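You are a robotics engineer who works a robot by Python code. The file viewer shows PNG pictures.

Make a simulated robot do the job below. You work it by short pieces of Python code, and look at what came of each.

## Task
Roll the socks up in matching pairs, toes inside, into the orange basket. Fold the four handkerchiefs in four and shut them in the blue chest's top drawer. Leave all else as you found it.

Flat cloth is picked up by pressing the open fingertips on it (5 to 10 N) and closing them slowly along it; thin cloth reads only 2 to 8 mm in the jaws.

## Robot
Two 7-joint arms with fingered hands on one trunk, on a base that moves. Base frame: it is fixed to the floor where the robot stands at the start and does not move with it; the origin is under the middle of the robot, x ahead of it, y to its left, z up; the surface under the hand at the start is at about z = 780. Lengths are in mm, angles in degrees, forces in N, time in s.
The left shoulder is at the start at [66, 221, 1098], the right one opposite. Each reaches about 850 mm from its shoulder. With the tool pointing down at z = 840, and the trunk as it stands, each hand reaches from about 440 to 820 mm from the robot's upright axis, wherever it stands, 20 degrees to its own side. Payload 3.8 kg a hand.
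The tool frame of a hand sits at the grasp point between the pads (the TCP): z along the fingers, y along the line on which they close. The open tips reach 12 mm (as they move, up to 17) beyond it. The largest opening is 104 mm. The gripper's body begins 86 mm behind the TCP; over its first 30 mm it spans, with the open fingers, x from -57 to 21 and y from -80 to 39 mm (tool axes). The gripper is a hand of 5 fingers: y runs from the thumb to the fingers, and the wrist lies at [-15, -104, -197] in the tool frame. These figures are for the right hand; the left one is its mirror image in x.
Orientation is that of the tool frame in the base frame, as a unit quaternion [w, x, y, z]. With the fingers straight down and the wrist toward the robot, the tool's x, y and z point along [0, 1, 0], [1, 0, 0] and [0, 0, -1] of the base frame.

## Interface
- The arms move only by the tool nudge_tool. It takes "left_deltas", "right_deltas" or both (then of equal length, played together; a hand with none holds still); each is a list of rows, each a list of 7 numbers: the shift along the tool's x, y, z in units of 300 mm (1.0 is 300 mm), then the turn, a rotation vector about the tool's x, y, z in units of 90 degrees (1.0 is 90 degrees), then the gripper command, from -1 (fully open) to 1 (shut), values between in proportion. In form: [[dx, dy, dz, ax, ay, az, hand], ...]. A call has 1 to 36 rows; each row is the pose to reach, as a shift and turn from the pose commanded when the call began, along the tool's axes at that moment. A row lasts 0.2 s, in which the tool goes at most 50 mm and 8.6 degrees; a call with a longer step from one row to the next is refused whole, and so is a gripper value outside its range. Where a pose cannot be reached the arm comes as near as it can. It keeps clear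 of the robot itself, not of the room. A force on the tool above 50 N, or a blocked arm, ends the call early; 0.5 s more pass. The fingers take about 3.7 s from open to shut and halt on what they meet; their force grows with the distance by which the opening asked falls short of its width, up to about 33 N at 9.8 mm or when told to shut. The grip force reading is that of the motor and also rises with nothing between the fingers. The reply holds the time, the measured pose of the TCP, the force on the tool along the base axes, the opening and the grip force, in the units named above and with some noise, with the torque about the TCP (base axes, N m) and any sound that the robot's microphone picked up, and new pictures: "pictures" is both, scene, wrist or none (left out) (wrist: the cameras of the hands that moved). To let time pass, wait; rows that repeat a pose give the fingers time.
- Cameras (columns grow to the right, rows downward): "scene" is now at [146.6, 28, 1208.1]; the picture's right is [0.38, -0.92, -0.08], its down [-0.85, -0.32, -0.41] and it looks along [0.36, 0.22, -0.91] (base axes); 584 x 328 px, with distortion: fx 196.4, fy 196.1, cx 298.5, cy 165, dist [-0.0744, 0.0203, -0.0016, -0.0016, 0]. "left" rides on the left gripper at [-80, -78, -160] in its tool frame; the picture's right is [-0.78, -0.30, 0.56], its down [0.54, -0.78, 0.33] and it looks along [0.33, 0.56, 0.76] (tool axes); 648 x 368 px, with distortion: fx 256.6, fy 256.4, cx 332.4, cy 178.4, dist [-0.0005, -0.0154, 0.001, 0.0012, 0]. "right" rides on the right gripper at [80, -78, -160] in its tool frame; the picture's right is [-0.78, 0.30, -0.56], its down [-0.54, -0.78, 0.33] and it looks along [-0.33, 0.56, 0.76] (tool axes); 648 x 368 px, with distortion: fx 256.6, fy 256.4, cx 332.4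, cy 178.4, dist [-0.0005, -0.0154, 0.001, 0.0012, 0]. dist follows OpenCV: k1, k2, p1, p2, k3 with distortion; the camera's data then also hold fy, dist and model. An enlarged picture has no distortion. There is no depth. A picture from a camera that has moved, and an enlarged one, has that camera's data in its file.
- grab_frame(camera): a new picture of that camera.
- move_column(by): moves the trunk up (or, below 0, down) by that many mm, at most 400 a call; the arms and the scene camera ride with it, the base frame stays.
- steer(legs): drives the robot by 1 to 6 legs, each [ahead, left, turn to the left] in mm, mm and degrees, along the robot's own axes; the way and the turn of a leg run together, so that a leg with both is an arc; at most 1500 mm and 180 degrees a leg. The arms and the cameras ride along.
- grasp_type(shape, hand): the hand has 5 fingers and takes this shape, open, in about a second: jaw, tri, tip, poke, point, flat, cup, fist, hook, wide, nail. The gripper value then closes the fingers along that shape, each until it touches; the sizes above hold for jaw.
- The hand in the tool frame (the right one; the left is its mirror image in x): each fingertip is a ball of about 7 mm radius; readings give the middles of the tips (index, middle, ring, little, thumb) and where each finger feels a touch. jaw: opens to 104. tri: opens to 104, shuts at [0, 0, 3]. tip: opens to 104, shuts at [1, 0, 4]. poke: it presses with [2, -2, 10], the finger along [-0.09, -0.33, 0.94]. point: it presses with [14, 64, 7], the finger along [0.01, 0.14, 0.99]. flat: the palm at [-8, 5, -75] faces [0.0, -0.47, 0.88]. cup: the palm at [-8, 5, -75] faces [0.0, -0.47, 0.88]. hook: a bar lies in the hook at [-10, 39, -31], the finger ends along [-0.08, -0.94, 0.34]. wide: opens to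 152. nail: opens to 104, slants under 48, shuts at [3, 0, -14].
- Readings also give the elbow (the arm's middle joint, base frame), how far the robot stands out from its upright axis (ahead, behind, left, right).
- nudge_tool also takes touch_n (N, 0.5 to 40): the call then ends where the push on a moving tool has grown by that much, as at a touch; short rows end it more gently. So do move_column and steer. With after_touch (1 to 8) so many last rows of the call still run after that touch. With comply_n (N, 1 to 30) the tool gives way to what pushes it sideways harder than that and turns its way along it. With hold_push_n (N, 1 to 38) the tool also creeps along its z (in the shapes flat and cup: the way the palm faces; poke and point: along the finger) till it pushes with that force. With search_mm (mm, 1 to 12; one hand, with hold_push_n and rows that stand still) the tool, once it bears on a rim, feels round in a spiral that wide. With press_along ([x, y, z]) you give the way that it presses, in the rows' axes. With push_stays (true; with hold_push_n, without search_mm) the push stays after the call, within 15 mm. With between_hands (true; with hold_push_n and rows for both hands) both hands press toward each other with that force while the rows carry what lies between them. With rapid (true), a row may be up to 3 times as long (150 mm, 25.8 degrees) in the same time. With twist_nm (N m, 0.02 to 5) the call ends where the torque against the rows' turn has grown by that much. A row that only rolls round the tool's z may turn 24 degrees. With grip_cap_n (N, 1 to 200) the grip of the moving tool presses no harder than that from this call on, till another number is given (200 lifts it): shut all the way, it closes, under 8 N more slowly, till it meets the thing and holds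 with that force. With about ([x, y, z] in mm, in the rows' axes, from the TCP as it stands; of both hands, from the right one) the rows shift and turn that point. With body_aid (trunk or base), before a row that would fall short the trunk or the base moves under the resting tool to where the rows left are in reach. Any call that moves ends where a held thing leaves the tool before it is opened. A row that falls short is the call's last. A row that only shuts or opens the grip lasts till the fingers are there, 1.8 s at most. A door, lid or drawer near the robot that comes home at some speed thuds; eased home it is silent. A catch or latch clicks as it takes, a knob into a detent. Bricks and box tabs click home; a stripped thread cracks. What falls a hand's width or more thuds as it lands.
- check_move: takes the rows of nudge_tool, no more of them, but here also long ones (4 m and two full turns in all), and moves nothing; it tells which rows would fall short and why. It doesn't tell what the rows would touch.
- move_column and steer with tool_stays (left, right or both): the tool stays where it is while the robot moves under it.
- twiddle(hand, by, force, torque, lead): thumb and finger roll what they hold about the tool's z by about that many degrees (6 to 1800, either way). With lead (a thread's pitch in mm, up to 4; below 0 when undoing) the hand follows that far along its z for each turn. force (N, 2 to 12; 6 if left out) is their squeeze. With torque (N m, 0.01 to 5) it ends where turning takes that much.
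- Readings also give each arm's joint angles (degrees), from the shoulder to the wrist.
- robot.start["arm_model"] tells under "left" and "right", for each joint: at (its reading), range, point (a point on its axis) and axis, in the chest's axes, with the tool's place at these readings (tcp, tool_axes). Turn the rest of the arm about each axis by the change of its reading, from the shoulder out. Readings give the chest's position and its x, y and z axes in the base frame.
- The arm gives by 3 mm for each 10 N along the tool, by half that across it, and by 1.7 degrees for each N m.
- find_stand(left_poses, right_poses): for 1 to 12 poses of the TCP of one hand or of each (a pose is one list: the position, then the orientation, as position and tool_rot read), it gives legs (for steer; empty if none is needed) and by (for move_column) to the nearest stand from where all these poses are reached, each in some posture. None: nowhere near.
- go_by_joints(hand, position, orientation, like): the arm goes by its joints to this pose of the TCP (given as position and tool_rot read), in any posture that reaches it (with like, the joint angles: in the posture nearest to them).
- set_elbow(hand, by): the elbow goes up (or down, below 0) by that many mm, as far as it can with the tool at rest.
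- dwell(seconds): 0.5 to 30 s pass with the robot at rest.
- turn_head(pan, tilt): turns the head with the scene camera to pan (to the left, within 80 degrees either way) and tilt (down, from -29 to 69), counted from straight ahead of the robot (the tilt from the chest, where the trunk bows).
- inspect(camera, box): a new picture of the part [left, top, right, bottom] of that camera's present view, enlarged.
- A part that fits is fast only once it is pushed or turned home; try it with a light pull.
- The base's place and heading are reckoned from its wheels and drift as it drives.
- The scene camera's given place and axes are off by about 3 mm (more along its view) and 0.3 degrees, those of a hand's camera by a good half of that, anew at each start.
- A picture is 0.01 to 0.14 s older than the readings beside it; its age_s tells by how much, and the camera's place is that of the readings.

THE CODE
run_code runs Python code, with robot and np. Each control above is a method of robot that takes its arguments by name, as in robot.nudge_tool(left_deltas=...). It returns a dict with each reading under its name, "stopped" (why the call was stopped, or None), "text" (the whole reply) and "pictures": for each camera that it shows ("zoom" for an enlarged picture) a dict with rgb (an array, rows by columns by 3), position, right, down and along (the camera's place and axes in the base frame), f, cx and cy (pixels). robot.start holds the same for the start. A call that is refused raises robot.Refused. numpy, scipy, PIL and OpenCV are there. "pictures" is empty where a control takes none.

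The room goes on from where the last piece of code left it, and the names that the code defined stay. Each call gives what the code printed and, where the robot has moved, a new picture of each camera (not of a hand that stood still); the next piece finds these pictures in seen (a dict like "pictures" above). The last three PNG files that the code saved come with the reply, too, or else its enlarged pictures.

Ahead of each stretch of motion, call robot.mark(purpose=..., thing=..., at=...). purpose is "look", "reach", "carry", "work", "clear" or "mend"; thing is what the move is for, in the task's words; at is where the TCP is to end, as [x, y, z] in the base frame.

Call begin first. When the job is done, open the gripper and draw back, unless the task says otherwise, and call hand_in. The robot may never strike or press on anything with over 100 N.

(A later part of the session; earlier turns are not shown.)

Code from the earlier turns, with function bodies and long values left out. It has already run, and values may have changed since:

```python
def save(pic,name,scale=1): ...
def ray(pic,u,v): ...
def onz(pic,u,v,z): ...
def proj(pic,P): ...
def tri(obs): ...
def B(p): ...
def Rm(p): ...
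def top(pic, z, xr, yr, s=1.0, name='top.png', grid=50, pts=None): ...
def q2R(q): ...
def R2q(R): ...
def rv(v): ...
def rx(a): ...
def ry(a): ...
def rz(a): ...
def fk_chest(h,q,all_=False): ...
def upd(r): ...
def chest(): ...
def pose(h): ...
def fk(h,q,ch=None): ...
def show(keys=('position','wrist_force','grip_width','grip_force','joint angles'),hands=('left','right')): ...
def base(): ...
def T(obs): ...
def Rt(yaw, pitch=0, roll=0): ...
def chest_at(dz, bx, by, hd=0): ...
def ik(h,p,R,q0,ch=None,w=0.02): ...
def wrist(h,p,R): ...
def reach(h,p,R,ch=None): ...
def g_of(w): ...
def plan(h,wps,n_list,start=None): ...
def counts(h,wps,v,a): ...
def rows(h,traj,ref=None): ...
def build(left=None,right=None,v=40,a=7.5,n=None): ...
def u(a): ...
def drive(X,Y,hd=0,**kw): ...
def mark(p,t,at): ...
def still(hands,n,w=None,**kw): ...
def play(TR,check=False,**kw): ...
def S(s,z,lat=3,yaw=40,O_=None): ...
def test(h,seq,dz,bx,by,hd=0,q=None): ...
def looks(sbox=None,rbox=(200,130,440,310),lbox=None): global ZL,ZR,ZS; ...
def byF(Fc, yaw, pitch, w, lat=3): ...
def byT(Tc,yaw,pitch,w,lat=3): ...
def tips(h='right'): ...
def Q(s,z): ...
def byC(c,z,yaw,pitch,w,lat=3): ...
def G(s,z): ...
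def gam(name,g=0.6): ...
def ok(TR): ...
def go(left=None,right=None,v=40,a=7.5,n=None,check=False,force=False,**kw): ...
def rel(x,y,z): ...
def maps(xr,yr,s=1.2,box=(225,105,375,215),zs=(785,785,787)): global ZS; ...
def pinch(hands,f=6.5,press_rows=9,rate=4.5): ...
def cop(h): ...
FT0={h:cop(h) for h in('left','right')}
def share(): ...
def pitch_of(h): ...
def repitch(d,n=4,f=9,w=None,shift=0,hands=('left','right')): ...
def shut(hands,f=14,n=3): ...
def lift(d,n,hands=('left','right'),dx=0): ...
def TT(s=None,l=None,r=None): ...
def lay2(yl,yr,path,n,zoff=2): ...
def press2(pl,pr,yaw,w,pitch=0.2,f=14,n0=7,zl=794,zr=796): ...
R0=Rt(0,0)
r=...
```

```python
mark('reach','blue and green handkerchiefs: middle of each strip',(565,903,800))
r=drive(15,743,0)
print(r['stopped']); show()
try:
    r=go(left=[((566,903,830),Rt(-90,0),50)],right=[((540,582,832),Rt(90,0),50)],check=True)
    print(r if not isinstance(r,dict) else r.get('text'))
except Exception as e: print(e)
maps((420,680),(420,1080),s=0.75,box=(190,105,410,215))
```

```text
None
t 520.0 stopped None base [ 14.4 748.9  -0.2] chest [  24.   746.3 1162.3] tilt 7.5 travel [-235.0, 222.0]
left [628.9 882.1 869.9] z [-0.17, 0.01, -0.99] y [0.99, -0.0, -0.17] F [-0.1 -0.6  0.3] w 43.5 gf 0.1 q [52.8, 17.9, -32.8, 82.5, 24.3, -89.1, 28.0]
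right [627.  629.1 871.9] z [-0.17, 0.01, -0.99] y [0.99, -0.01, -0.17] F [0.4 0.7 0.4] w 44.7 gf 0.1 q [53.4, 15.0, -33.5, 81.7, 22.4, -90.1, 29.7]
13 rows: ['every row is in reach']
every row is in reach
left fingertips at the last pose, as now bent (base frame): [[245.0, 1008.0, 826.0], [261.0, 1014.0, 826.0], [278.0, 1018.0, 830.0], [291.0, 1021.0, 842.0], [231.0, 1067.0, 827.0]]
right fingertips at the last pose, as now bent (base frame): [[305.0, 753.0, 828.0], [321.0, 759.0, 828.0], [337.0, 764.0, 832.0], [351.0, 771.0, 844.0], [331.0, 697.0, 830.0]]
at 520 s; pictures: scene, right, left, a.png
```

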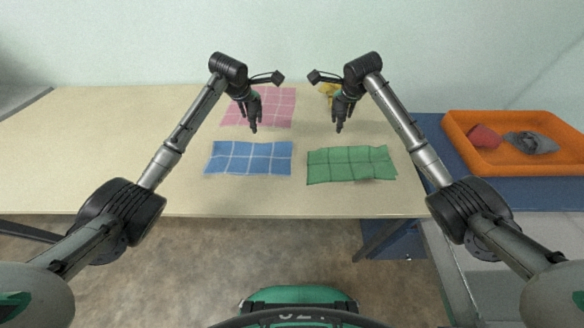

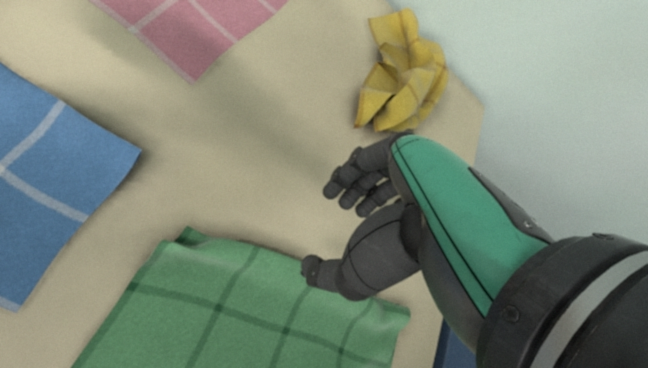

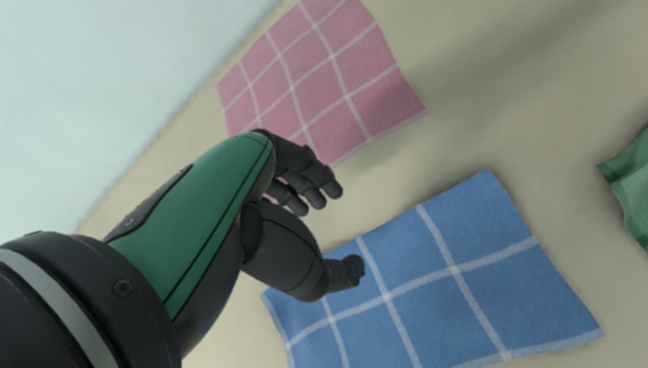

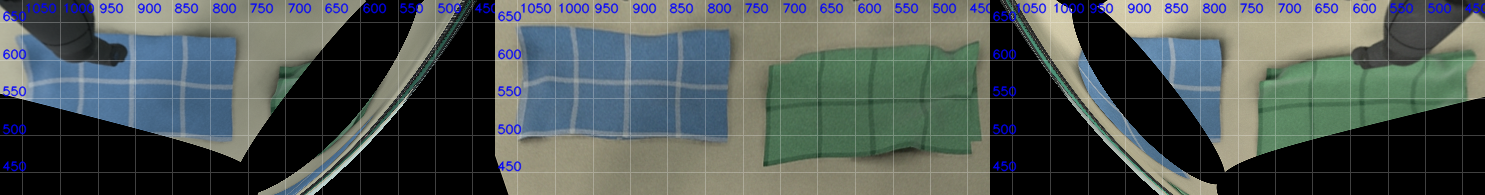

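```python
r=go(left=[((565,903,822),Rt(-90,0.2),50)],right=[((541,584,824),Rt(91,0.2),50)])
print(r['stopped']); show()
for h in('left','right'): FT0[h]=cop(h)
def hmap(h,xr,yr,z=787,s=2.0,name=None):
    p=robot.grab_frame(camera=h)['pictures'][h]
    return top(p,z,xr,yr,s,name or (h[0]+'.png'),50)
hmap('left',(470,660),(750,1070)); hmap('right',(450,640),(430,750))
```

```text
None
t 523.7 stopped None base [ 14.3 749.4  -0.2] chest [  23.8  748.2 1162.2] tilt 7.5 travel [-235.0, 222.0]
left [565.1 904.3 821.9] z [-0.0, 0.0, -1.0] y [0.0, -1.0, -0.0] F [-0.2 -0.6  0.5] w 49.1 gf 0.0 q [49.8, 26.8, -29.9, 72.4, 74.8, -89.1, -69.3]
right [541.3 584.6 824.1] z [-0.0, -0.0, -1.0] y [-0.02, 1.0, -0.0] F [0.4 1.2 0.3] w 49.2 gf 0.1 q [46.0, 29.6, -28.6, 79.2, 75.7, -90.3, -67.8]
at 524 s; pictures: scene, right, left, l.png, r.png
```

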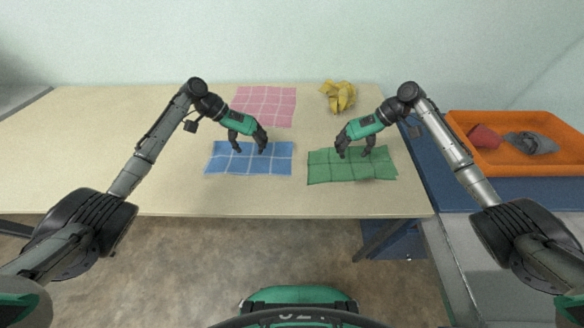

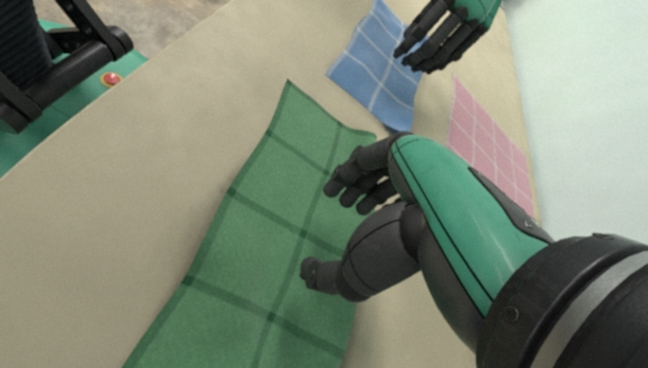

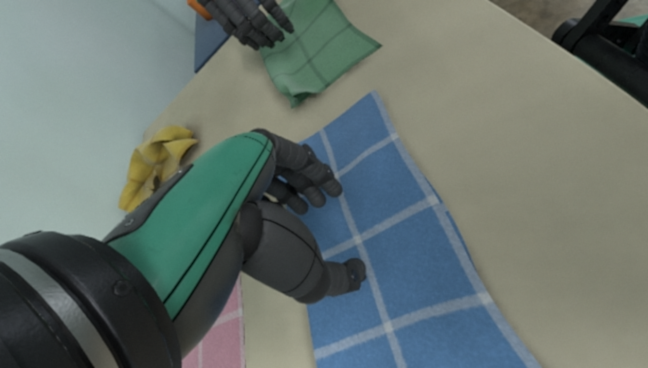

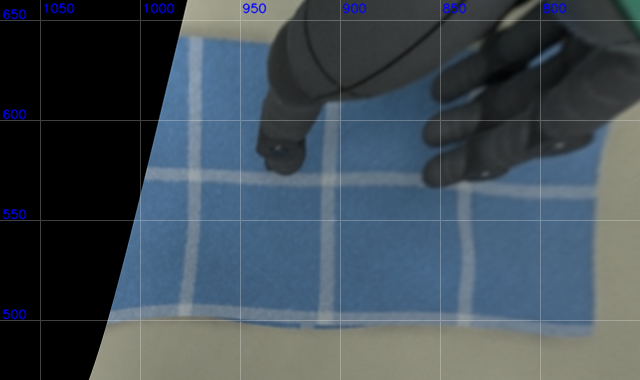

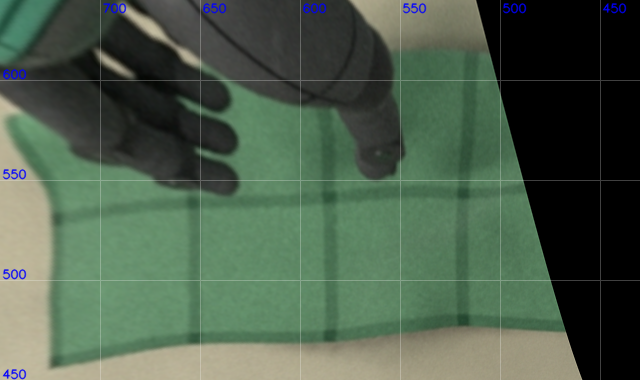

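```python
mark('work','green handkerchief: second fold',(541,584,798))
r=go(right=[((541,584.5,799),Rt(91,0.2),50)],n=[3])
r=still(['right'],5,hold_push_n=14)
print(r['stopped']); share(); show(hands=('right',))
looks(None,rbox=(200,100,440,310))
```

```text
None
right [541.5 585.  796. ] Fz 14.1 CoP tool x,y [-0.7  2. ] tips z [792.2 792.1 796.  793. ]
t 526.0 stopped None base [ 14.5 749.4  -0.2] chest [  22.4  748.8 1162.2] tilt 7.4 travel [-235.0, 222.0]
right [541.5 585.  796. ] z [0.01, 0.0, -1.0] y [-0.02, 1.0, 0.0] F [ 0.   0.7 14.4] w 50.2 gf 0.0 q [44.2, 28.8, -29.2, 76.5, 74.9, -87.3, -71.6]
at 526 s; pictures: scene, right, r.png
```

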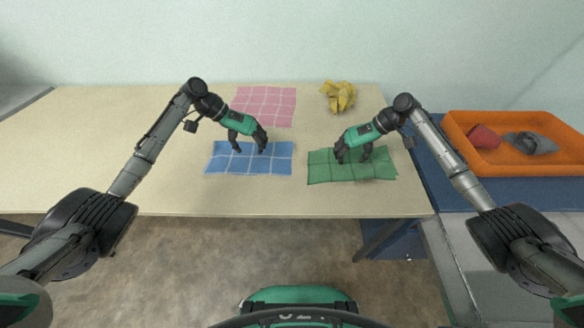

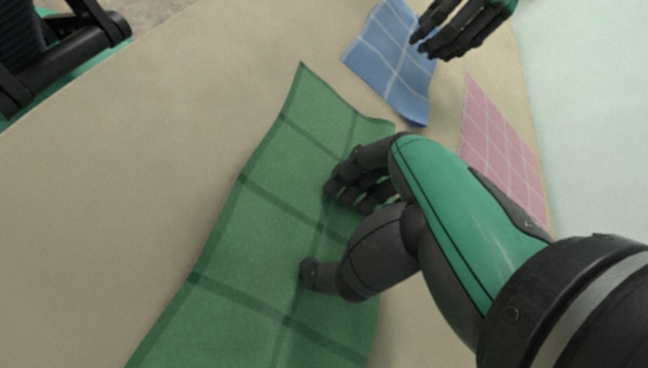

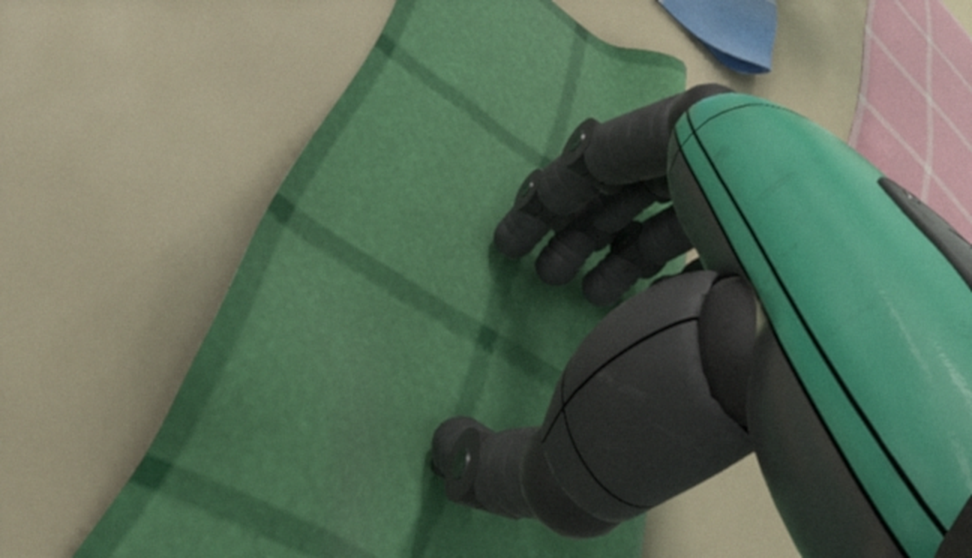

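```python
r=shut(['right'],f=14)
show(hands=('right',)); print(tips('right'))
looks((290,115,420,200),rbox=(160,60,440,340))
```

```text
shut [('right', 0.0, 33.2, 16.5, np.float64(796.8))] 529.5
t 529.5 stopped None base [ 14.3 749.4  -0.2] chest [  22.   748.6 1162.2] tilt 7.4 travel [-235.0, 222.0]
right [541.7 584.2 796.8] z [0.01, -0.0, -1.0] y [-0.02, 1.0, -0.0] F [ 1.1 -1.5 16.5] w 0.0 gf 33.2 q [44.3, 28.8, -29.2, 76.5, 74.7, -87.4, -71.5]
[[535.9 587.7 793.5]
 [552.8 585.1 792.8]
 [568.8 585.4 795.8]
 [584.8 586.4 809.1]
 [540.6 572.5 795.2]]
at 530 s; pictures: scene, right, s.png, r.png
```

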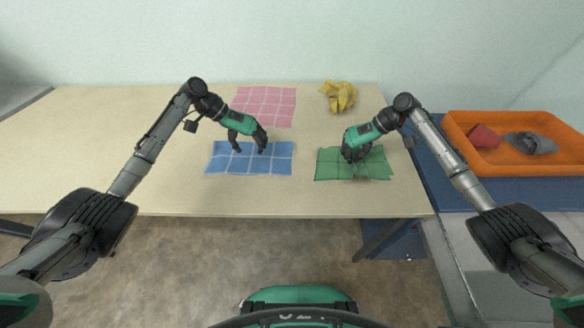

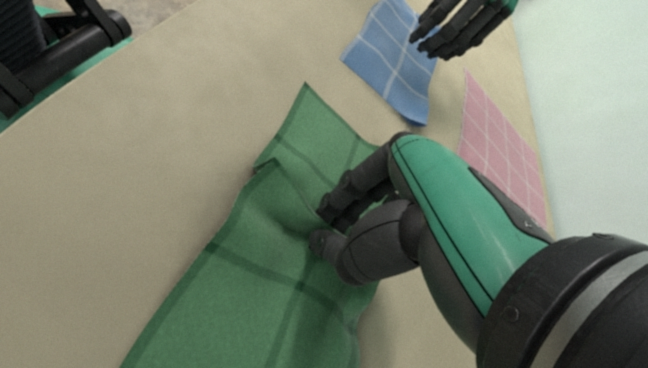

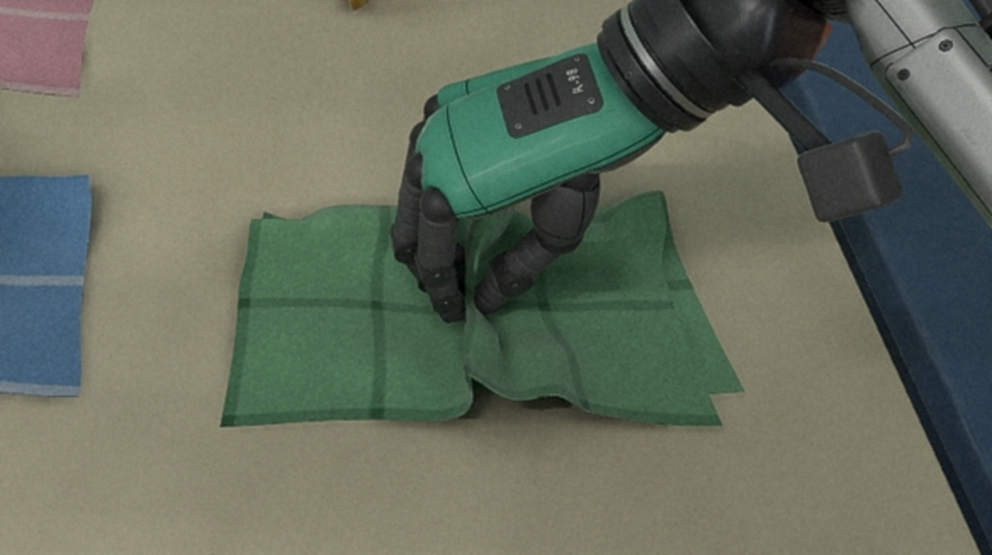

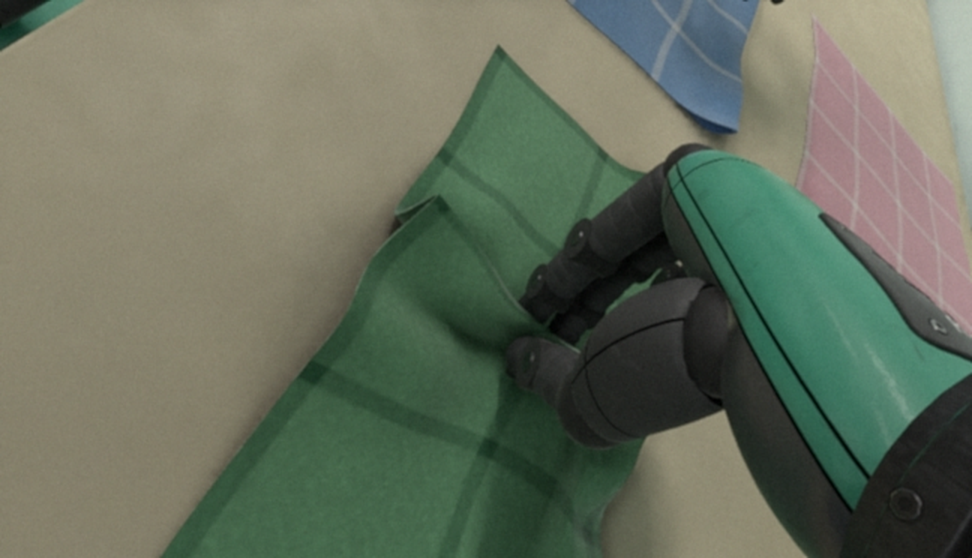

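```python
r=lift(48,5,hands=('right',))
print(r['stopped']); show(hands=('right',))
looks((290,105,420,200),rbox=(160,60,440,340))
```

```text
None
t 531.2 stopped None base [ 14.3 749.4  -0.2] chest [  23.7  748.3 1162.2] tilt 7.5 travel [-235.0, 222.0]
right [540.7 584.4 836.9] z [0.01, -0.0, -1.0] y [-0.02, 1.0, -0.0] F [0.2 1.  0.4] w 0.0 gf 33.2 q [46.4, 30.0, -28.1, 80.7, 76.0, -91.4, -67.1]
at 531 s; pictures: scene, right, s.png, r.png
```

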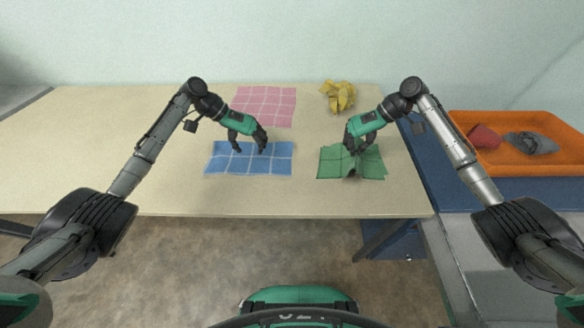

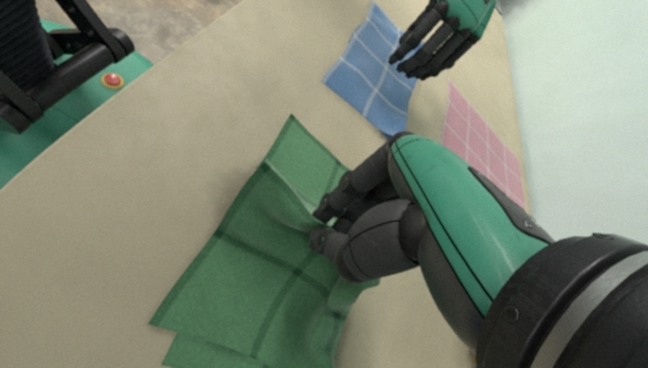

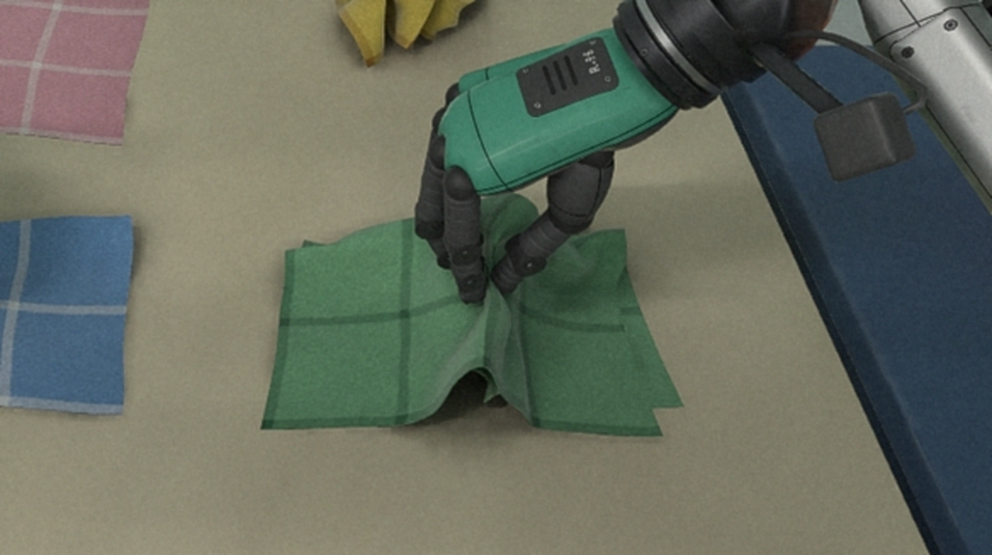

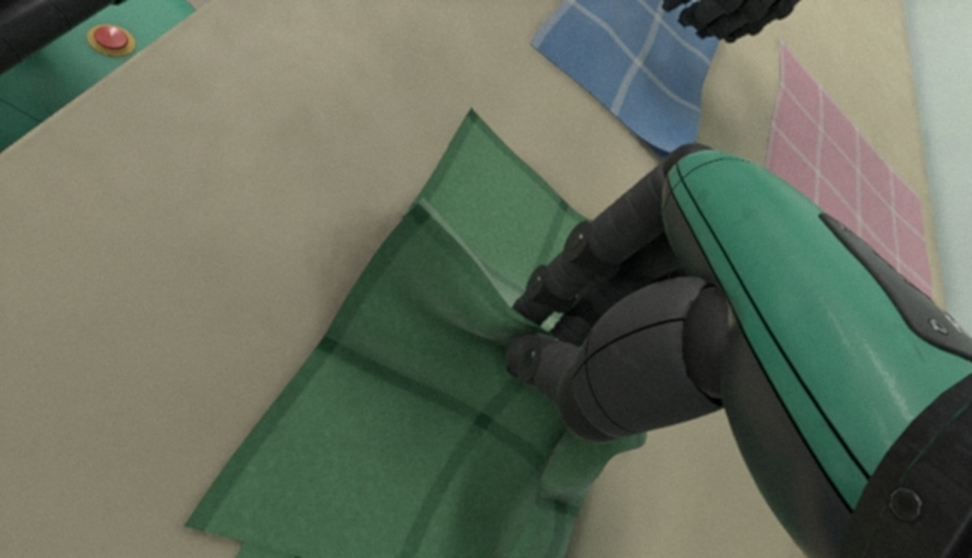

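```python
mark('work','green and blue handkerchiefs: second fold',(541,584,955))
r=go(left=[((566,905.5,806),Rt(-90,0.2),50),((566,905.5,797),None,50)],right=[((541,584.5,900),None,0),((541,584.5,955),None,0)],n=[4,4])
print(r['stopped'])
r=still(['left'],4,hold_push_n=14)
print(r['stopped']); share(); show()
looks((280,70,440,200),rbox=(120,60,440,360),lbox=(208,100,448,310))
```

```text
None
None
left [566.4 903.6 794.3] Fz 12.9 CoP tool x,y [-1.1 12.7] tips z [789.7 791.3 794.6 791.3]
t 535.4 stopped None base [ 14.4 749.4  -0.2] chest [  22.4  748.3 1162.1] tilt 7.4 travel [-235.0, 222.0]
left [566.4 903.6 794.3] z [0.01, -0.0, -1.0] y [0.0, -1.0, 0.0] F [-0.4  0.4 13.4] w 50.3 gf 0.1 q [48.6, 25.7, -30.5, 69.0, 73.9, -86.2, -72.7]
right [540.7 585.  954.3] z [0.01, -0.01, -1.0] y [-0.02, 1.0, -0.01] F [0.4 1.  0.6] w 0.0 gf 32.1 q [56.7, 30.1, -25.5, 85.1, 80.3, -102.0, -56.6]
at 535 s; pictures: scene, right, left, s.png, r.png, l.png
```

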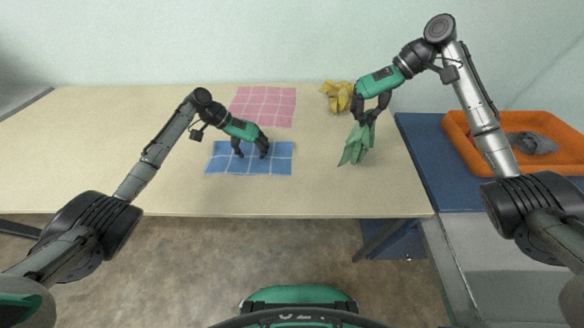

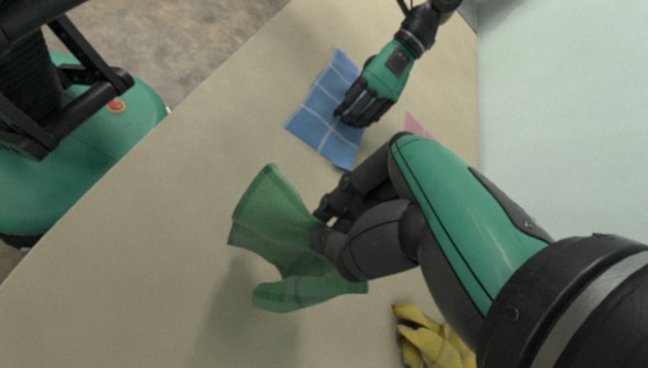

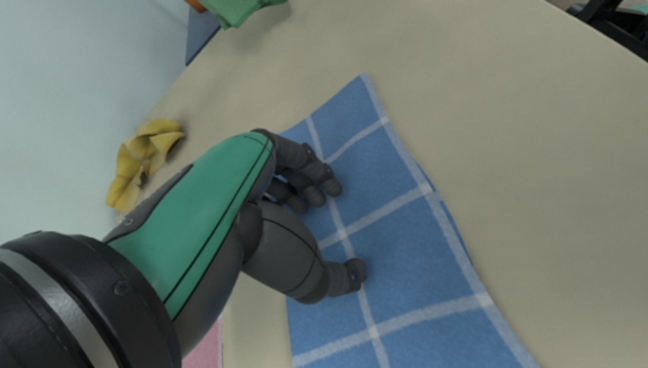

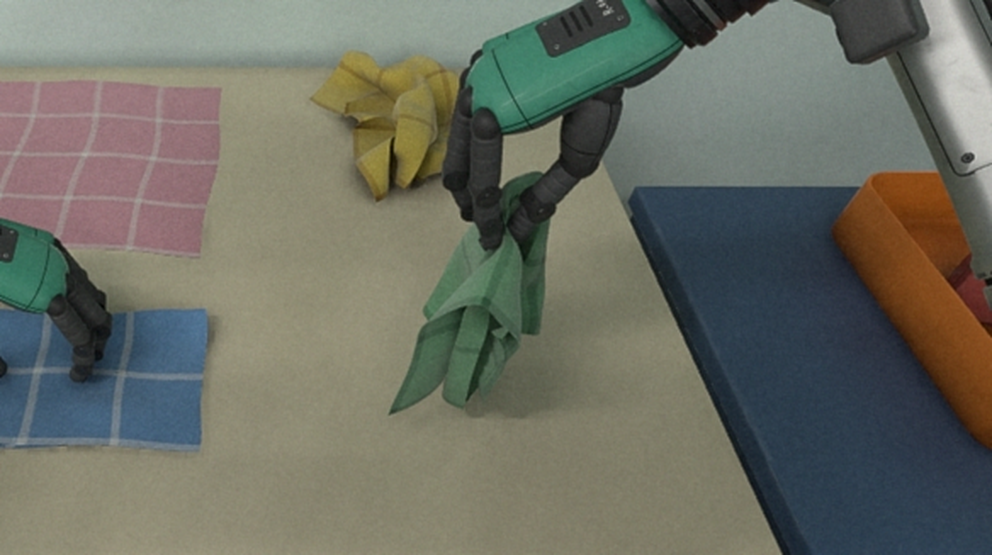

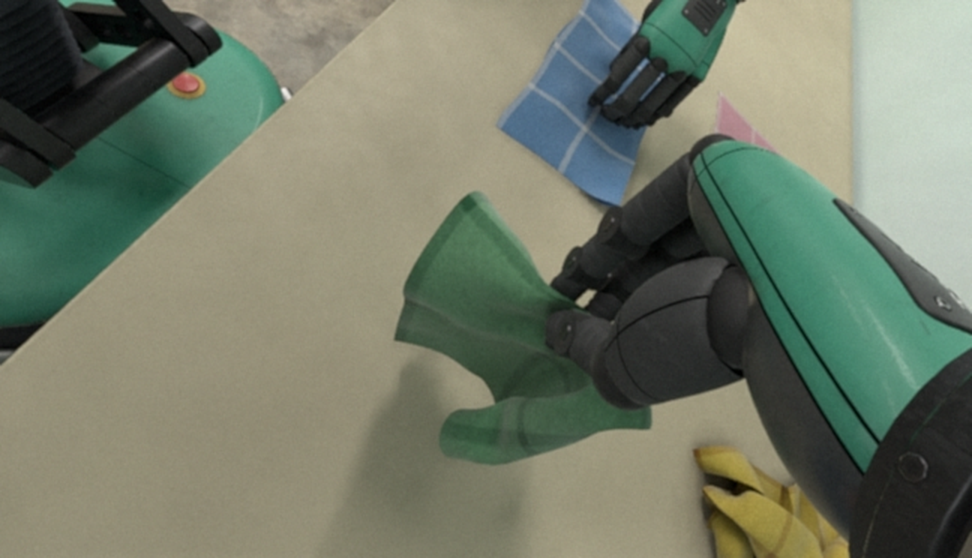

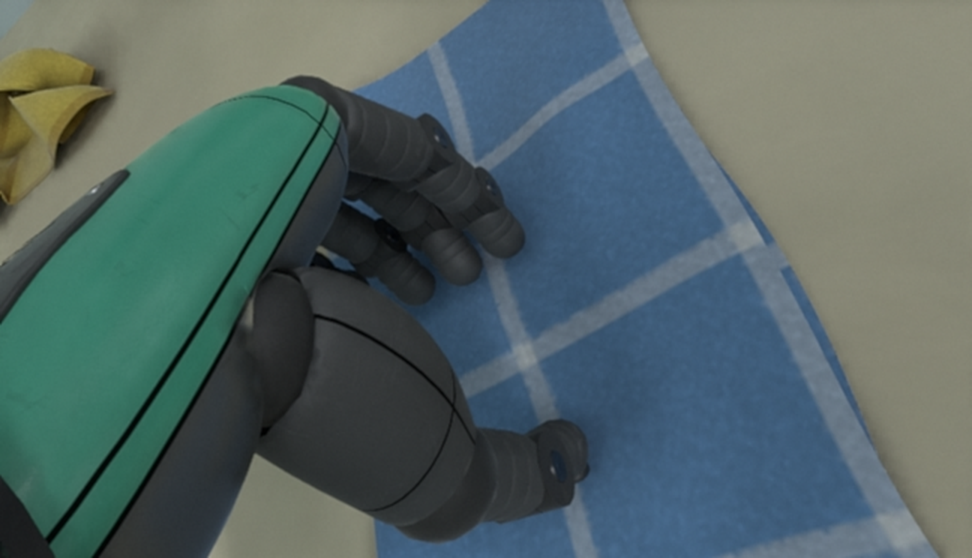

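```python
for s in [(540,333),(522,335),(460,405),(390,413),(500,312),(425,315),(525,175),(485,395)]:
    best=[]
    for rr in [(445,440),(470,460),(397,340),(405,298),(470,195),(650,425),(495,400),(445,420)]:
        p,e=TT(s=s,r=rr)
        if e[0]<4: best.append((rr,p.round(0).tolist(),e[0]))
    print(s,best)
p=robot.inspect(camera='scene',box=[325,100,405,175])['pictures']['zoom']; save(p,'s.png',2.2)
p=robot.inspect(camera='left',box=[160,0,340,100])['pictures']['zoom']; save(p,'l.png',1.2)
p=robot.inspect(camera='right',box=[215,150,385,325])['pictures']['zoom']; save(p,'r.png',1.8)
```

```text
(540, 333) [((445, 440), [544.0, 528.0, 862.0], 2.9), ((397, 340), [494.0, 551.0, 911.0], 1.5), ((405, 298), [483.0, 561.0, 926.0], 1.9)]
(522, 335) [((445, 440), [552.0, 532.0, 847.0], 1.0), ((405, 298), [487.0, 566.0, 917.0], 1.4), ((445, 420), [542.0, 538.0, 858.0], 0.2)]
(460, 405) [((445, 440), [594.0, 542.0, 712.0], 2.3), ((405, 298), [494.0, 587.0, 839.0], 1.1)]
(390, 413) []
(500, 312) [((495, 400), [558.0, 554.0, 868.0], 2.1)]
(425, 315) []
(525, 175) [((650, 425), [588.0, 555.0, 962.0], 0.0)]
(485, 395) [((397, 340), [504.0, 566.0, 837.0], 0.1)]
at 535 s; pictures: s.png, l.png, r.png
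```

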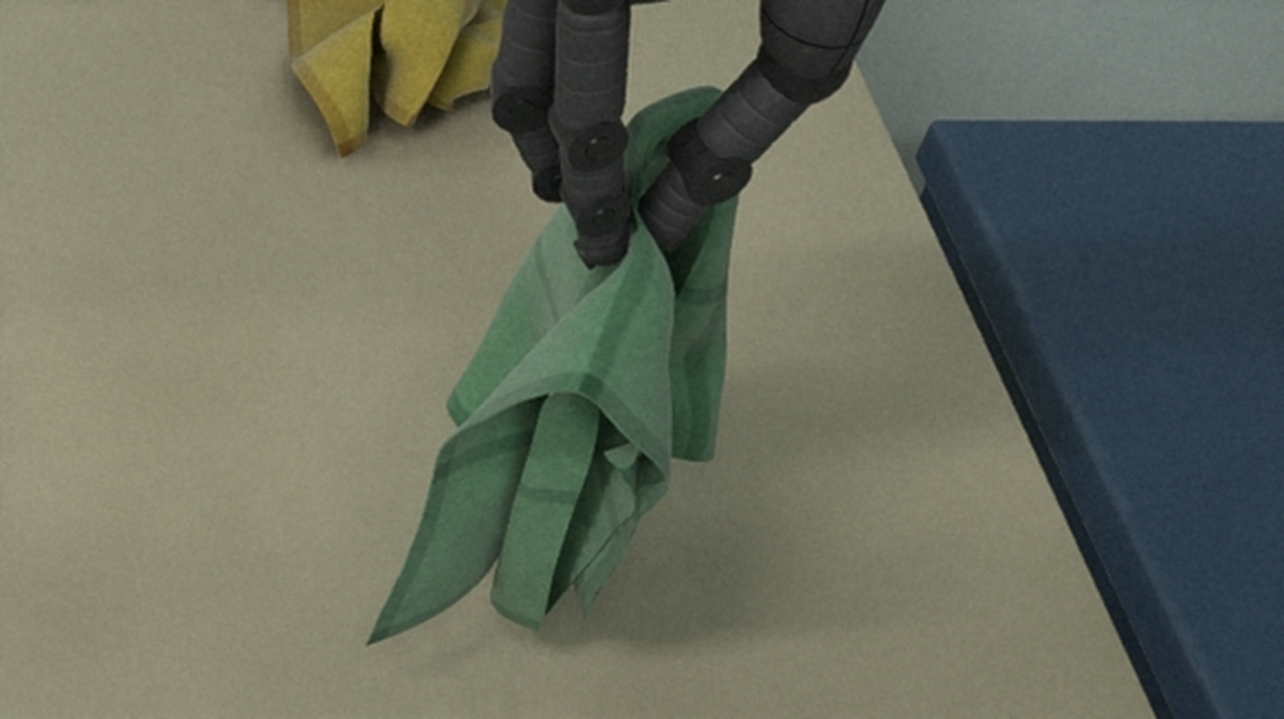

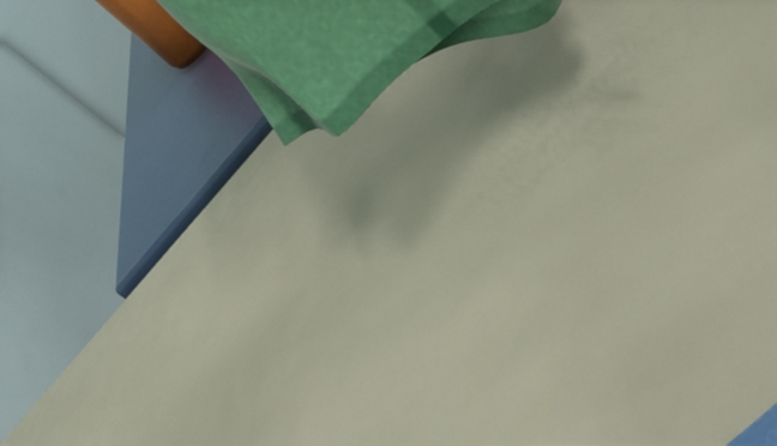

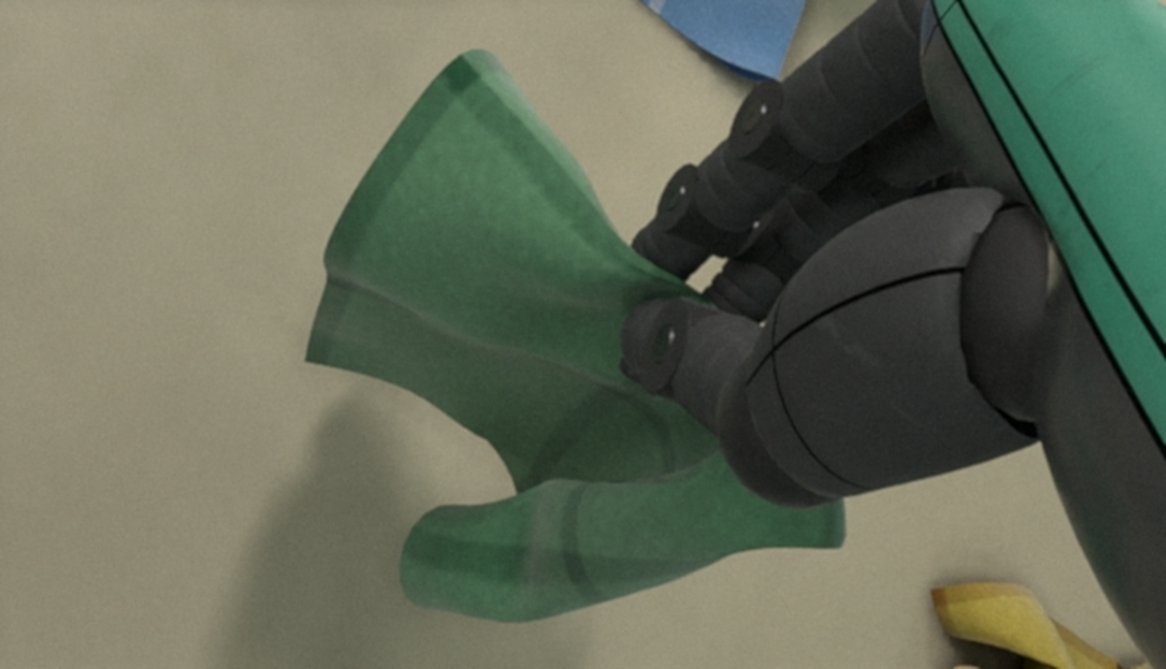

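```python
mark('work','green handkerchief: lay the second fold down',(562,650,808))
r=go(right=[((522,525,925),Rt(91,0),0),((525,536,900),Rt(91,2),0),((536,571,862),Rt(91,10),0),((549,611,828),Rt(91,20),0),((562,650,809),Rt(91,25),0)],n=[4,2,4,4,4])
print(r['stopped']); show(hands=('right',))
looks((280,105,410,200),rbox=(120,60,440,360))
```

```text
None
t 540.0 stopped None base [ 14.3 749.4  -0.2] chest [  22.2  748.  1162.1] tilt 7.4 travel [-235.0, 222.0]
right [563.  649.4 809. ] z [0.0, -0.43, -0.91] y [-0.01, 0.9, -0.43] F [0.3 1.1 0.6] w 0.0 gf 33.1 q [58.9, 15.4, -46.8, 69.3, 53.8, -93.6, -54.7]
at 540 s; pictures: scene, right, s.png, r.png
```

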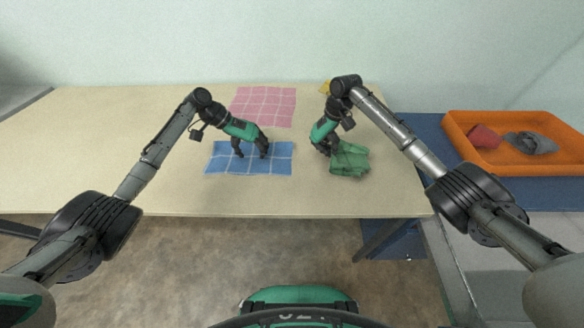

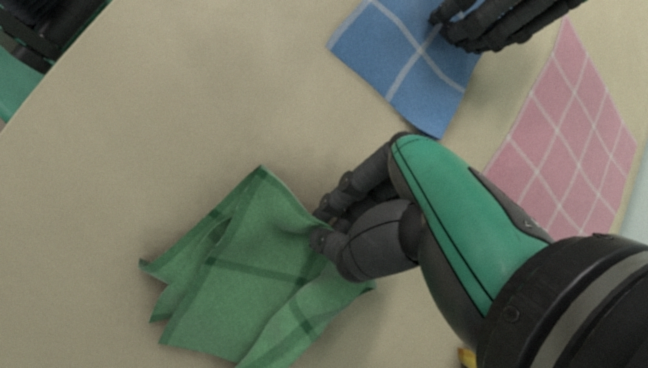

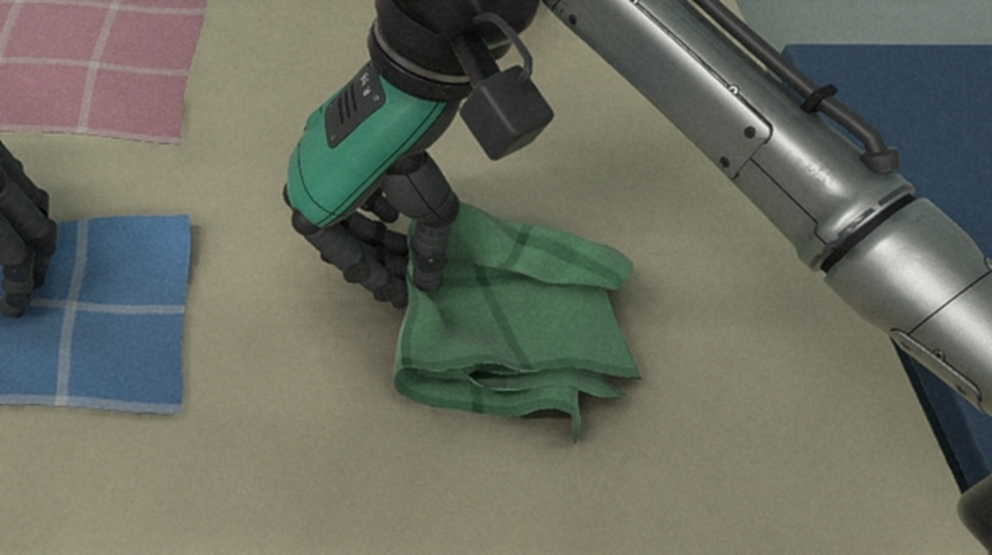

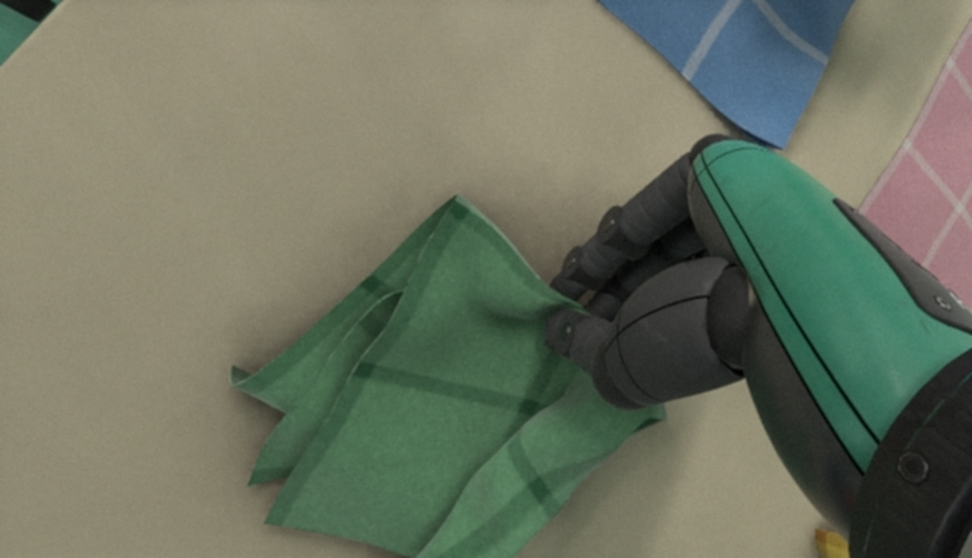

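```python
r=go(right=[((563,660,815),None,24)],n=[6])
print(r['stopped']); show(hands=('right',)); print(tips('right'))
looks((300,115,400,190),rbox=(120,110,440,368))
```

```text
None
t 541.7 stopped None base [ 14.4 749.4  -0.2] chest [  22.3  748.3 1162.1] tilt 7.4 travel [-235.0, 222.0]
right [563.  660.8 815. ] z [0.0, -0.43, -0.91] y [-0.01, 0.9, -0.43] F [0.4 1.  0.5] w 23.3 gf 0.1 q [59.7, 14.0, -47.0, 69.1, 53.5, -94.1, -53.6]
[[556.7 676.2 804.2]
 [574.4 676.2 803.4]
 [590.8 678.3 805.2]
 [604.7 686.3 816.4]
 [563.3 641.6 821.2]]
at 542 s; pictures: scene, right, s.png, r.png
```

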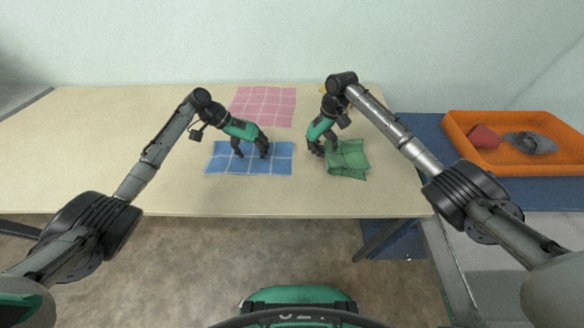

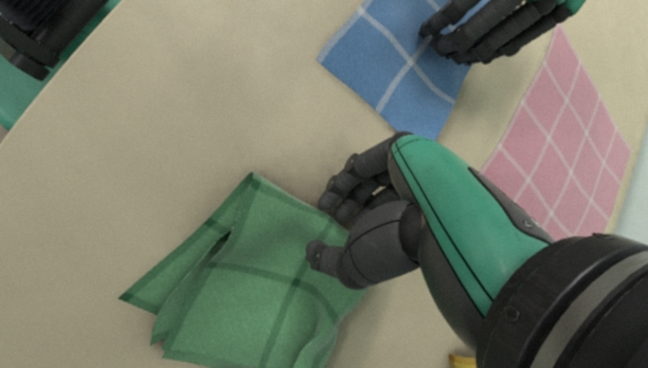

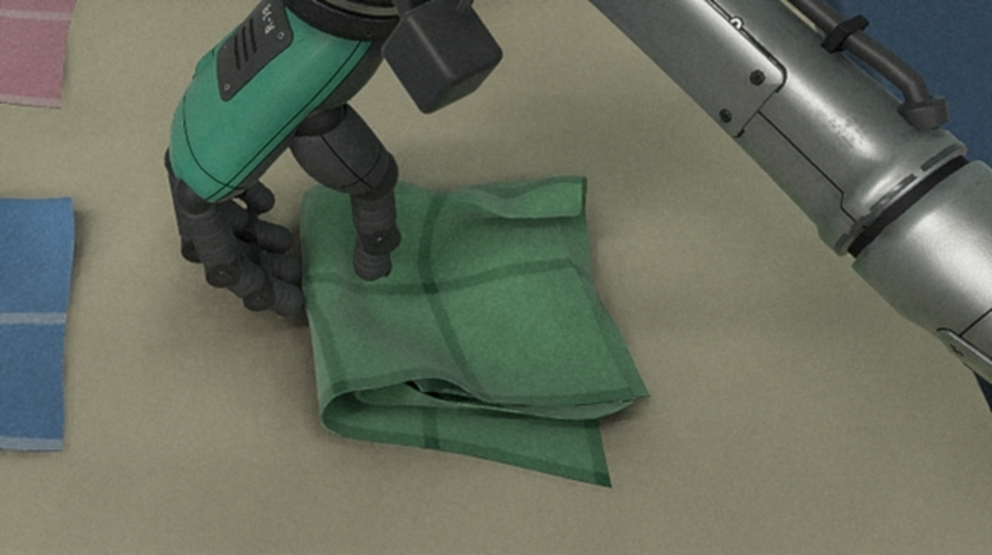

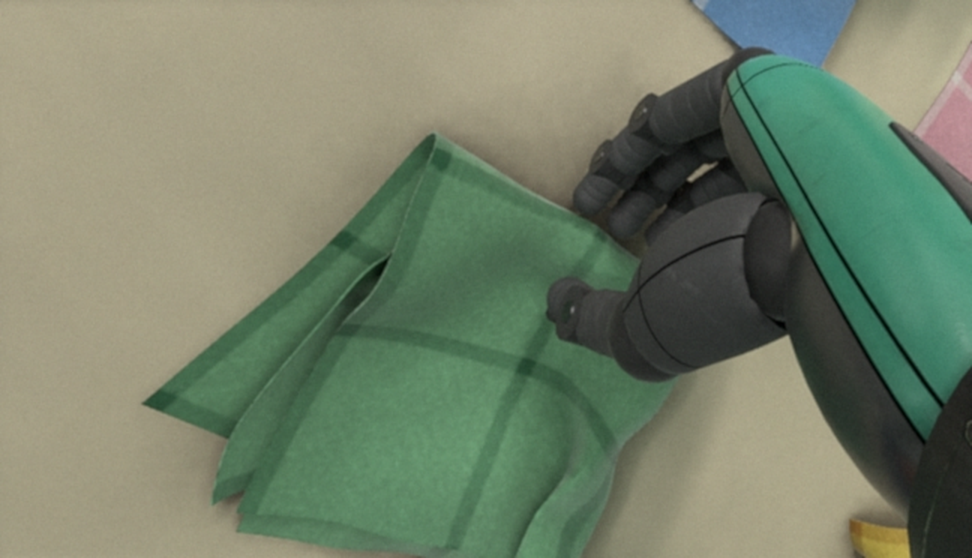

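```python
print('bottom corner',TT(s=(611,487),r=(142,403)))
print('top corner',TT(s=(649,397),r=(238,531)),TT(s=(649,397),r=(243,514)),TT(s=(649,397),r=(213,504)))
print('2nd',TT(s=(632,410),r=(213,504)),TT(s=(632,410),r=(220,470)))
print('ridge near',TT(s=(328,390),r=(433,135)))
print('stripe cross',TT(s=(430,287),r=(525,367)))
print('edge stripe',TT(s=(478,397),r=(342,330)))
print('bottom edge stripe',TT(s=(432,445),r=(342,237)))
maps((440,660),(490,700),s=2.2,box=(300,115,400,190),zs=(795,795,795))
```

```text
bottom corner (array([472.6, 542.3, 782.9]), [2.5, 2.5])
top corner (array([521.6, 513.5, 779.4]), [2.1, 2.1]) (array([520.6, 515.9, 778.8]), [4.5, 4.5]) (array([508.5, 524.4, 794.3]), [5.7, 5.7])
2nd (array([508. , 526.2, 789.2]), [1.3, 1.3]) (array([504.6, 531.8, 790.6]), [5.9, 5.9])
ridge near (array([496.2, 662.2, 821.7]), [1.7, 1.7])
stripe cross (array([576.8, 605.5, 791.4]), [2.8, 2.8])
edge stripe (array([509.9, 593.3, 797. ]), [0.9, 0.9])
bottom edge stripe (array([493.1, 615.4, 785.8]), [3.0, 3.0])
at 542 s; pictures: a.png
```

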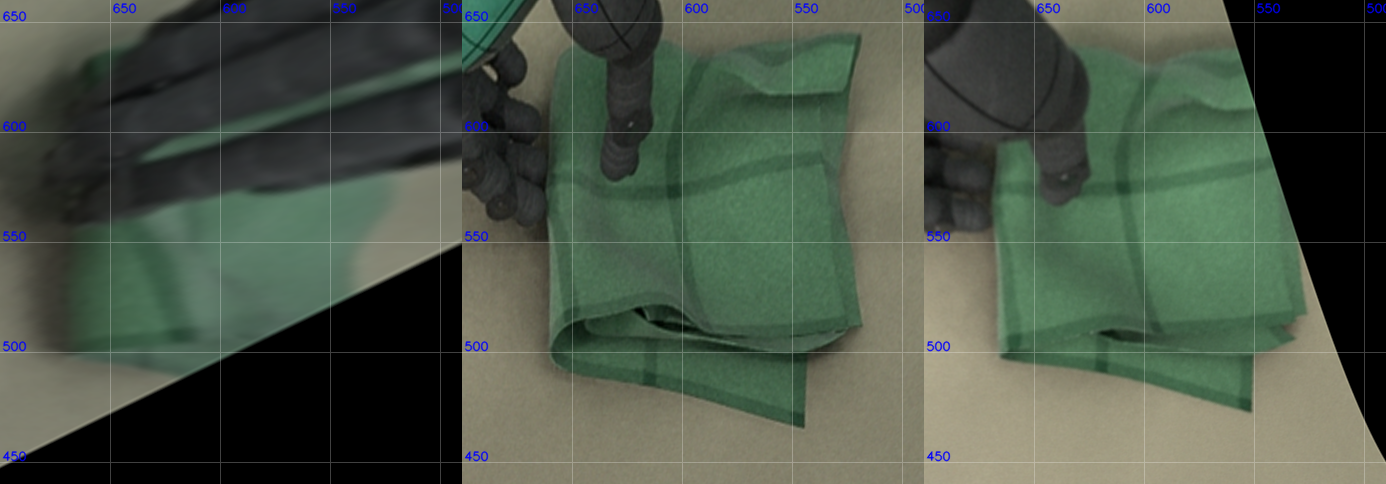

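```python
for dx in (110,100,92,85):
    try:
        print(dx)
        r=go(left=[((566,904,835),None,48),((520,760,850),Rt(-90,0),48),((520,653,835),Rt(-90,0),48),((520,653,795),Rt(-90,0),48)],
         right=[((585,662,845),Rt(91,18),36),((520+dx,655,845),Rt(90,5),48),((520+dx,653,835),Rt(90,0),48),((520+dx,653,797),Rt(90,0),48)],check=True)
    except Exception as e: print(e)
```

```text
110
10 rows: ['every row is in reach']
100
10 rows: ['every row is in reach']
92
10 rows: ['every row is in reach']
85
10 rows: ['every row is in reach']
at 542 s; pictures: scene
```

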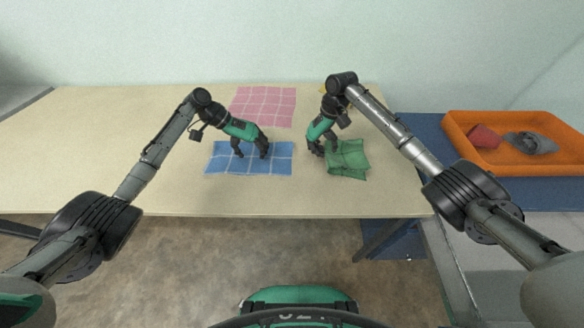

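```python
for dx in (70,50,20):
    try:
        print(dx)
        r=go(left=[((566,904,835),None,48),((520,760,850),Rt(-90,0),48),((520,653,835),Rt(-90,0),48),((520,653,795),Rt(-90,0),48)],
         right=[((585,662,845),Rt(91,18),36),((520+dx,655,845),Rt(90,5),48),((520+dx,653,835),Rt(90,0),48),((520+dx,653,797),Rt(90,0),48)],check=True)
    except Exception as e: print(e)
print(robot.start['arm_model']['right'] if isinstance(robot.start['arm_model'],dict) else '')
```

```text
70
10 rows: ['every row is in reach']
50
10 rows: ['every row is in reach']
20
10 rows: ['every row is in reach']
{'at': [54.72, 1.22, -27.58, 101.75, 4.19, -106.39, 28.57], 'range': [[-66.0, 170.0], [-23.0, 147.0], [-147.0, 147.0], [2.0, 144.0], [-164.0, 164.0], [-115.0, 115.0], [-172.0, 172.0]], 'point': [[39.7, -152.2, 0.2], [39.7, -221.2, 0.2], [111.2, -223.1, -50.4], [293.5, -213.8, -147.1], [356.2, -163.6, -73.4], [432.6, -61.5, 109.6], [473.9, -61.4, 73.3]], 'axis': [[0.0, -1.0, -0.0001], [-0.5774, 0.0001, -0.8165], [0.8163, -0.0213, -0.5772], [0.2519, -0.8862, 0.3889], [0.3426, 0.4575, 0.8206], [0.3174, -0.8784, 0.3572], [0.7516, 0.0033, -0.6596]], 'slides': [False, False, False, False, False, False, False], 'tcp': [574.9, -45.8, -62.2], 'tool_axes': [[-0.0022, 1.0, 0.0025], [0.9791, 0.0017, 0.2034], [0.2034, 0.0029, -0.9791]]}
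at 542 s; pictures: scene
```

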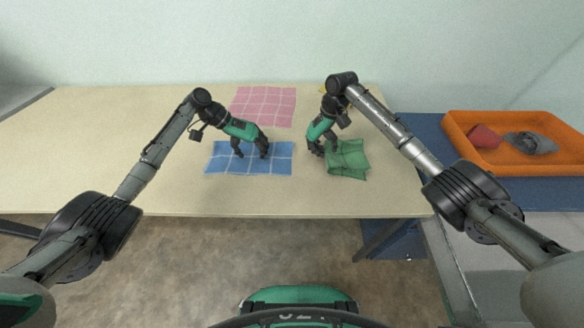

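```python
mark('reach','green handkerchief: both ends of the second fold',(620,653,797))
r=go(left=[((566,904,835),None,48),((522,770,855),Rt(-90,0.2),48),((522,653,842),Rt(-90,0.2),48)],
     right=[((585,662,850),Rt(91,18),36),((621,655,855),Rt(90,3),48),((621,653,844),Rt(90,0.2),48)],n=[3,5,5])
print(r['stopped']); show()
for h in('left','right'): FT0[h]=cop(h)
maps((440,680),(490,730),s=2.0,box=(270,100,400,190),zs=(795,795,795))
looks((270,100,400,190),rbox=None)
```

```text
>> ['stopped in row 3 (left hand): the held thing left the tool; the commanded pose is now the measured one']
stopped in row 3 (left hand): the held thing left the tool; the commanded pose is now the measured one
t 542.6 stopped stopped in row 3 (left hand): the held thing left the tool; the commanded pose is now the measured one base [ 14.3 749.4  -0.2] chest [  23.7  748.3 1162.1] tilt 7.5 travel [-235.0, 222.0]
left [565.1 904.3 821.5] z [0.0, 0.01, -1.0] y [0.0, -1.0, -0.01] F [-0.3 -0.1  0.6] w 47.5 gf 0.1 q [49.7, 26.7, -29.9, 72.5, 74.3, -89.0, -69.3]
right [582.2 661.6 843.3] z [0.0, -0.32, -0.95] y [-0.02, 0.95, -0.32] F [0.5 1.  0.7] w 33.8 gf 0.0 q [62.3, 13.7, -42.8, 65.8, 58.1, -94.2, -57.6]
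at 543 s; pictures: scene, right, left, a.png, s.png
```

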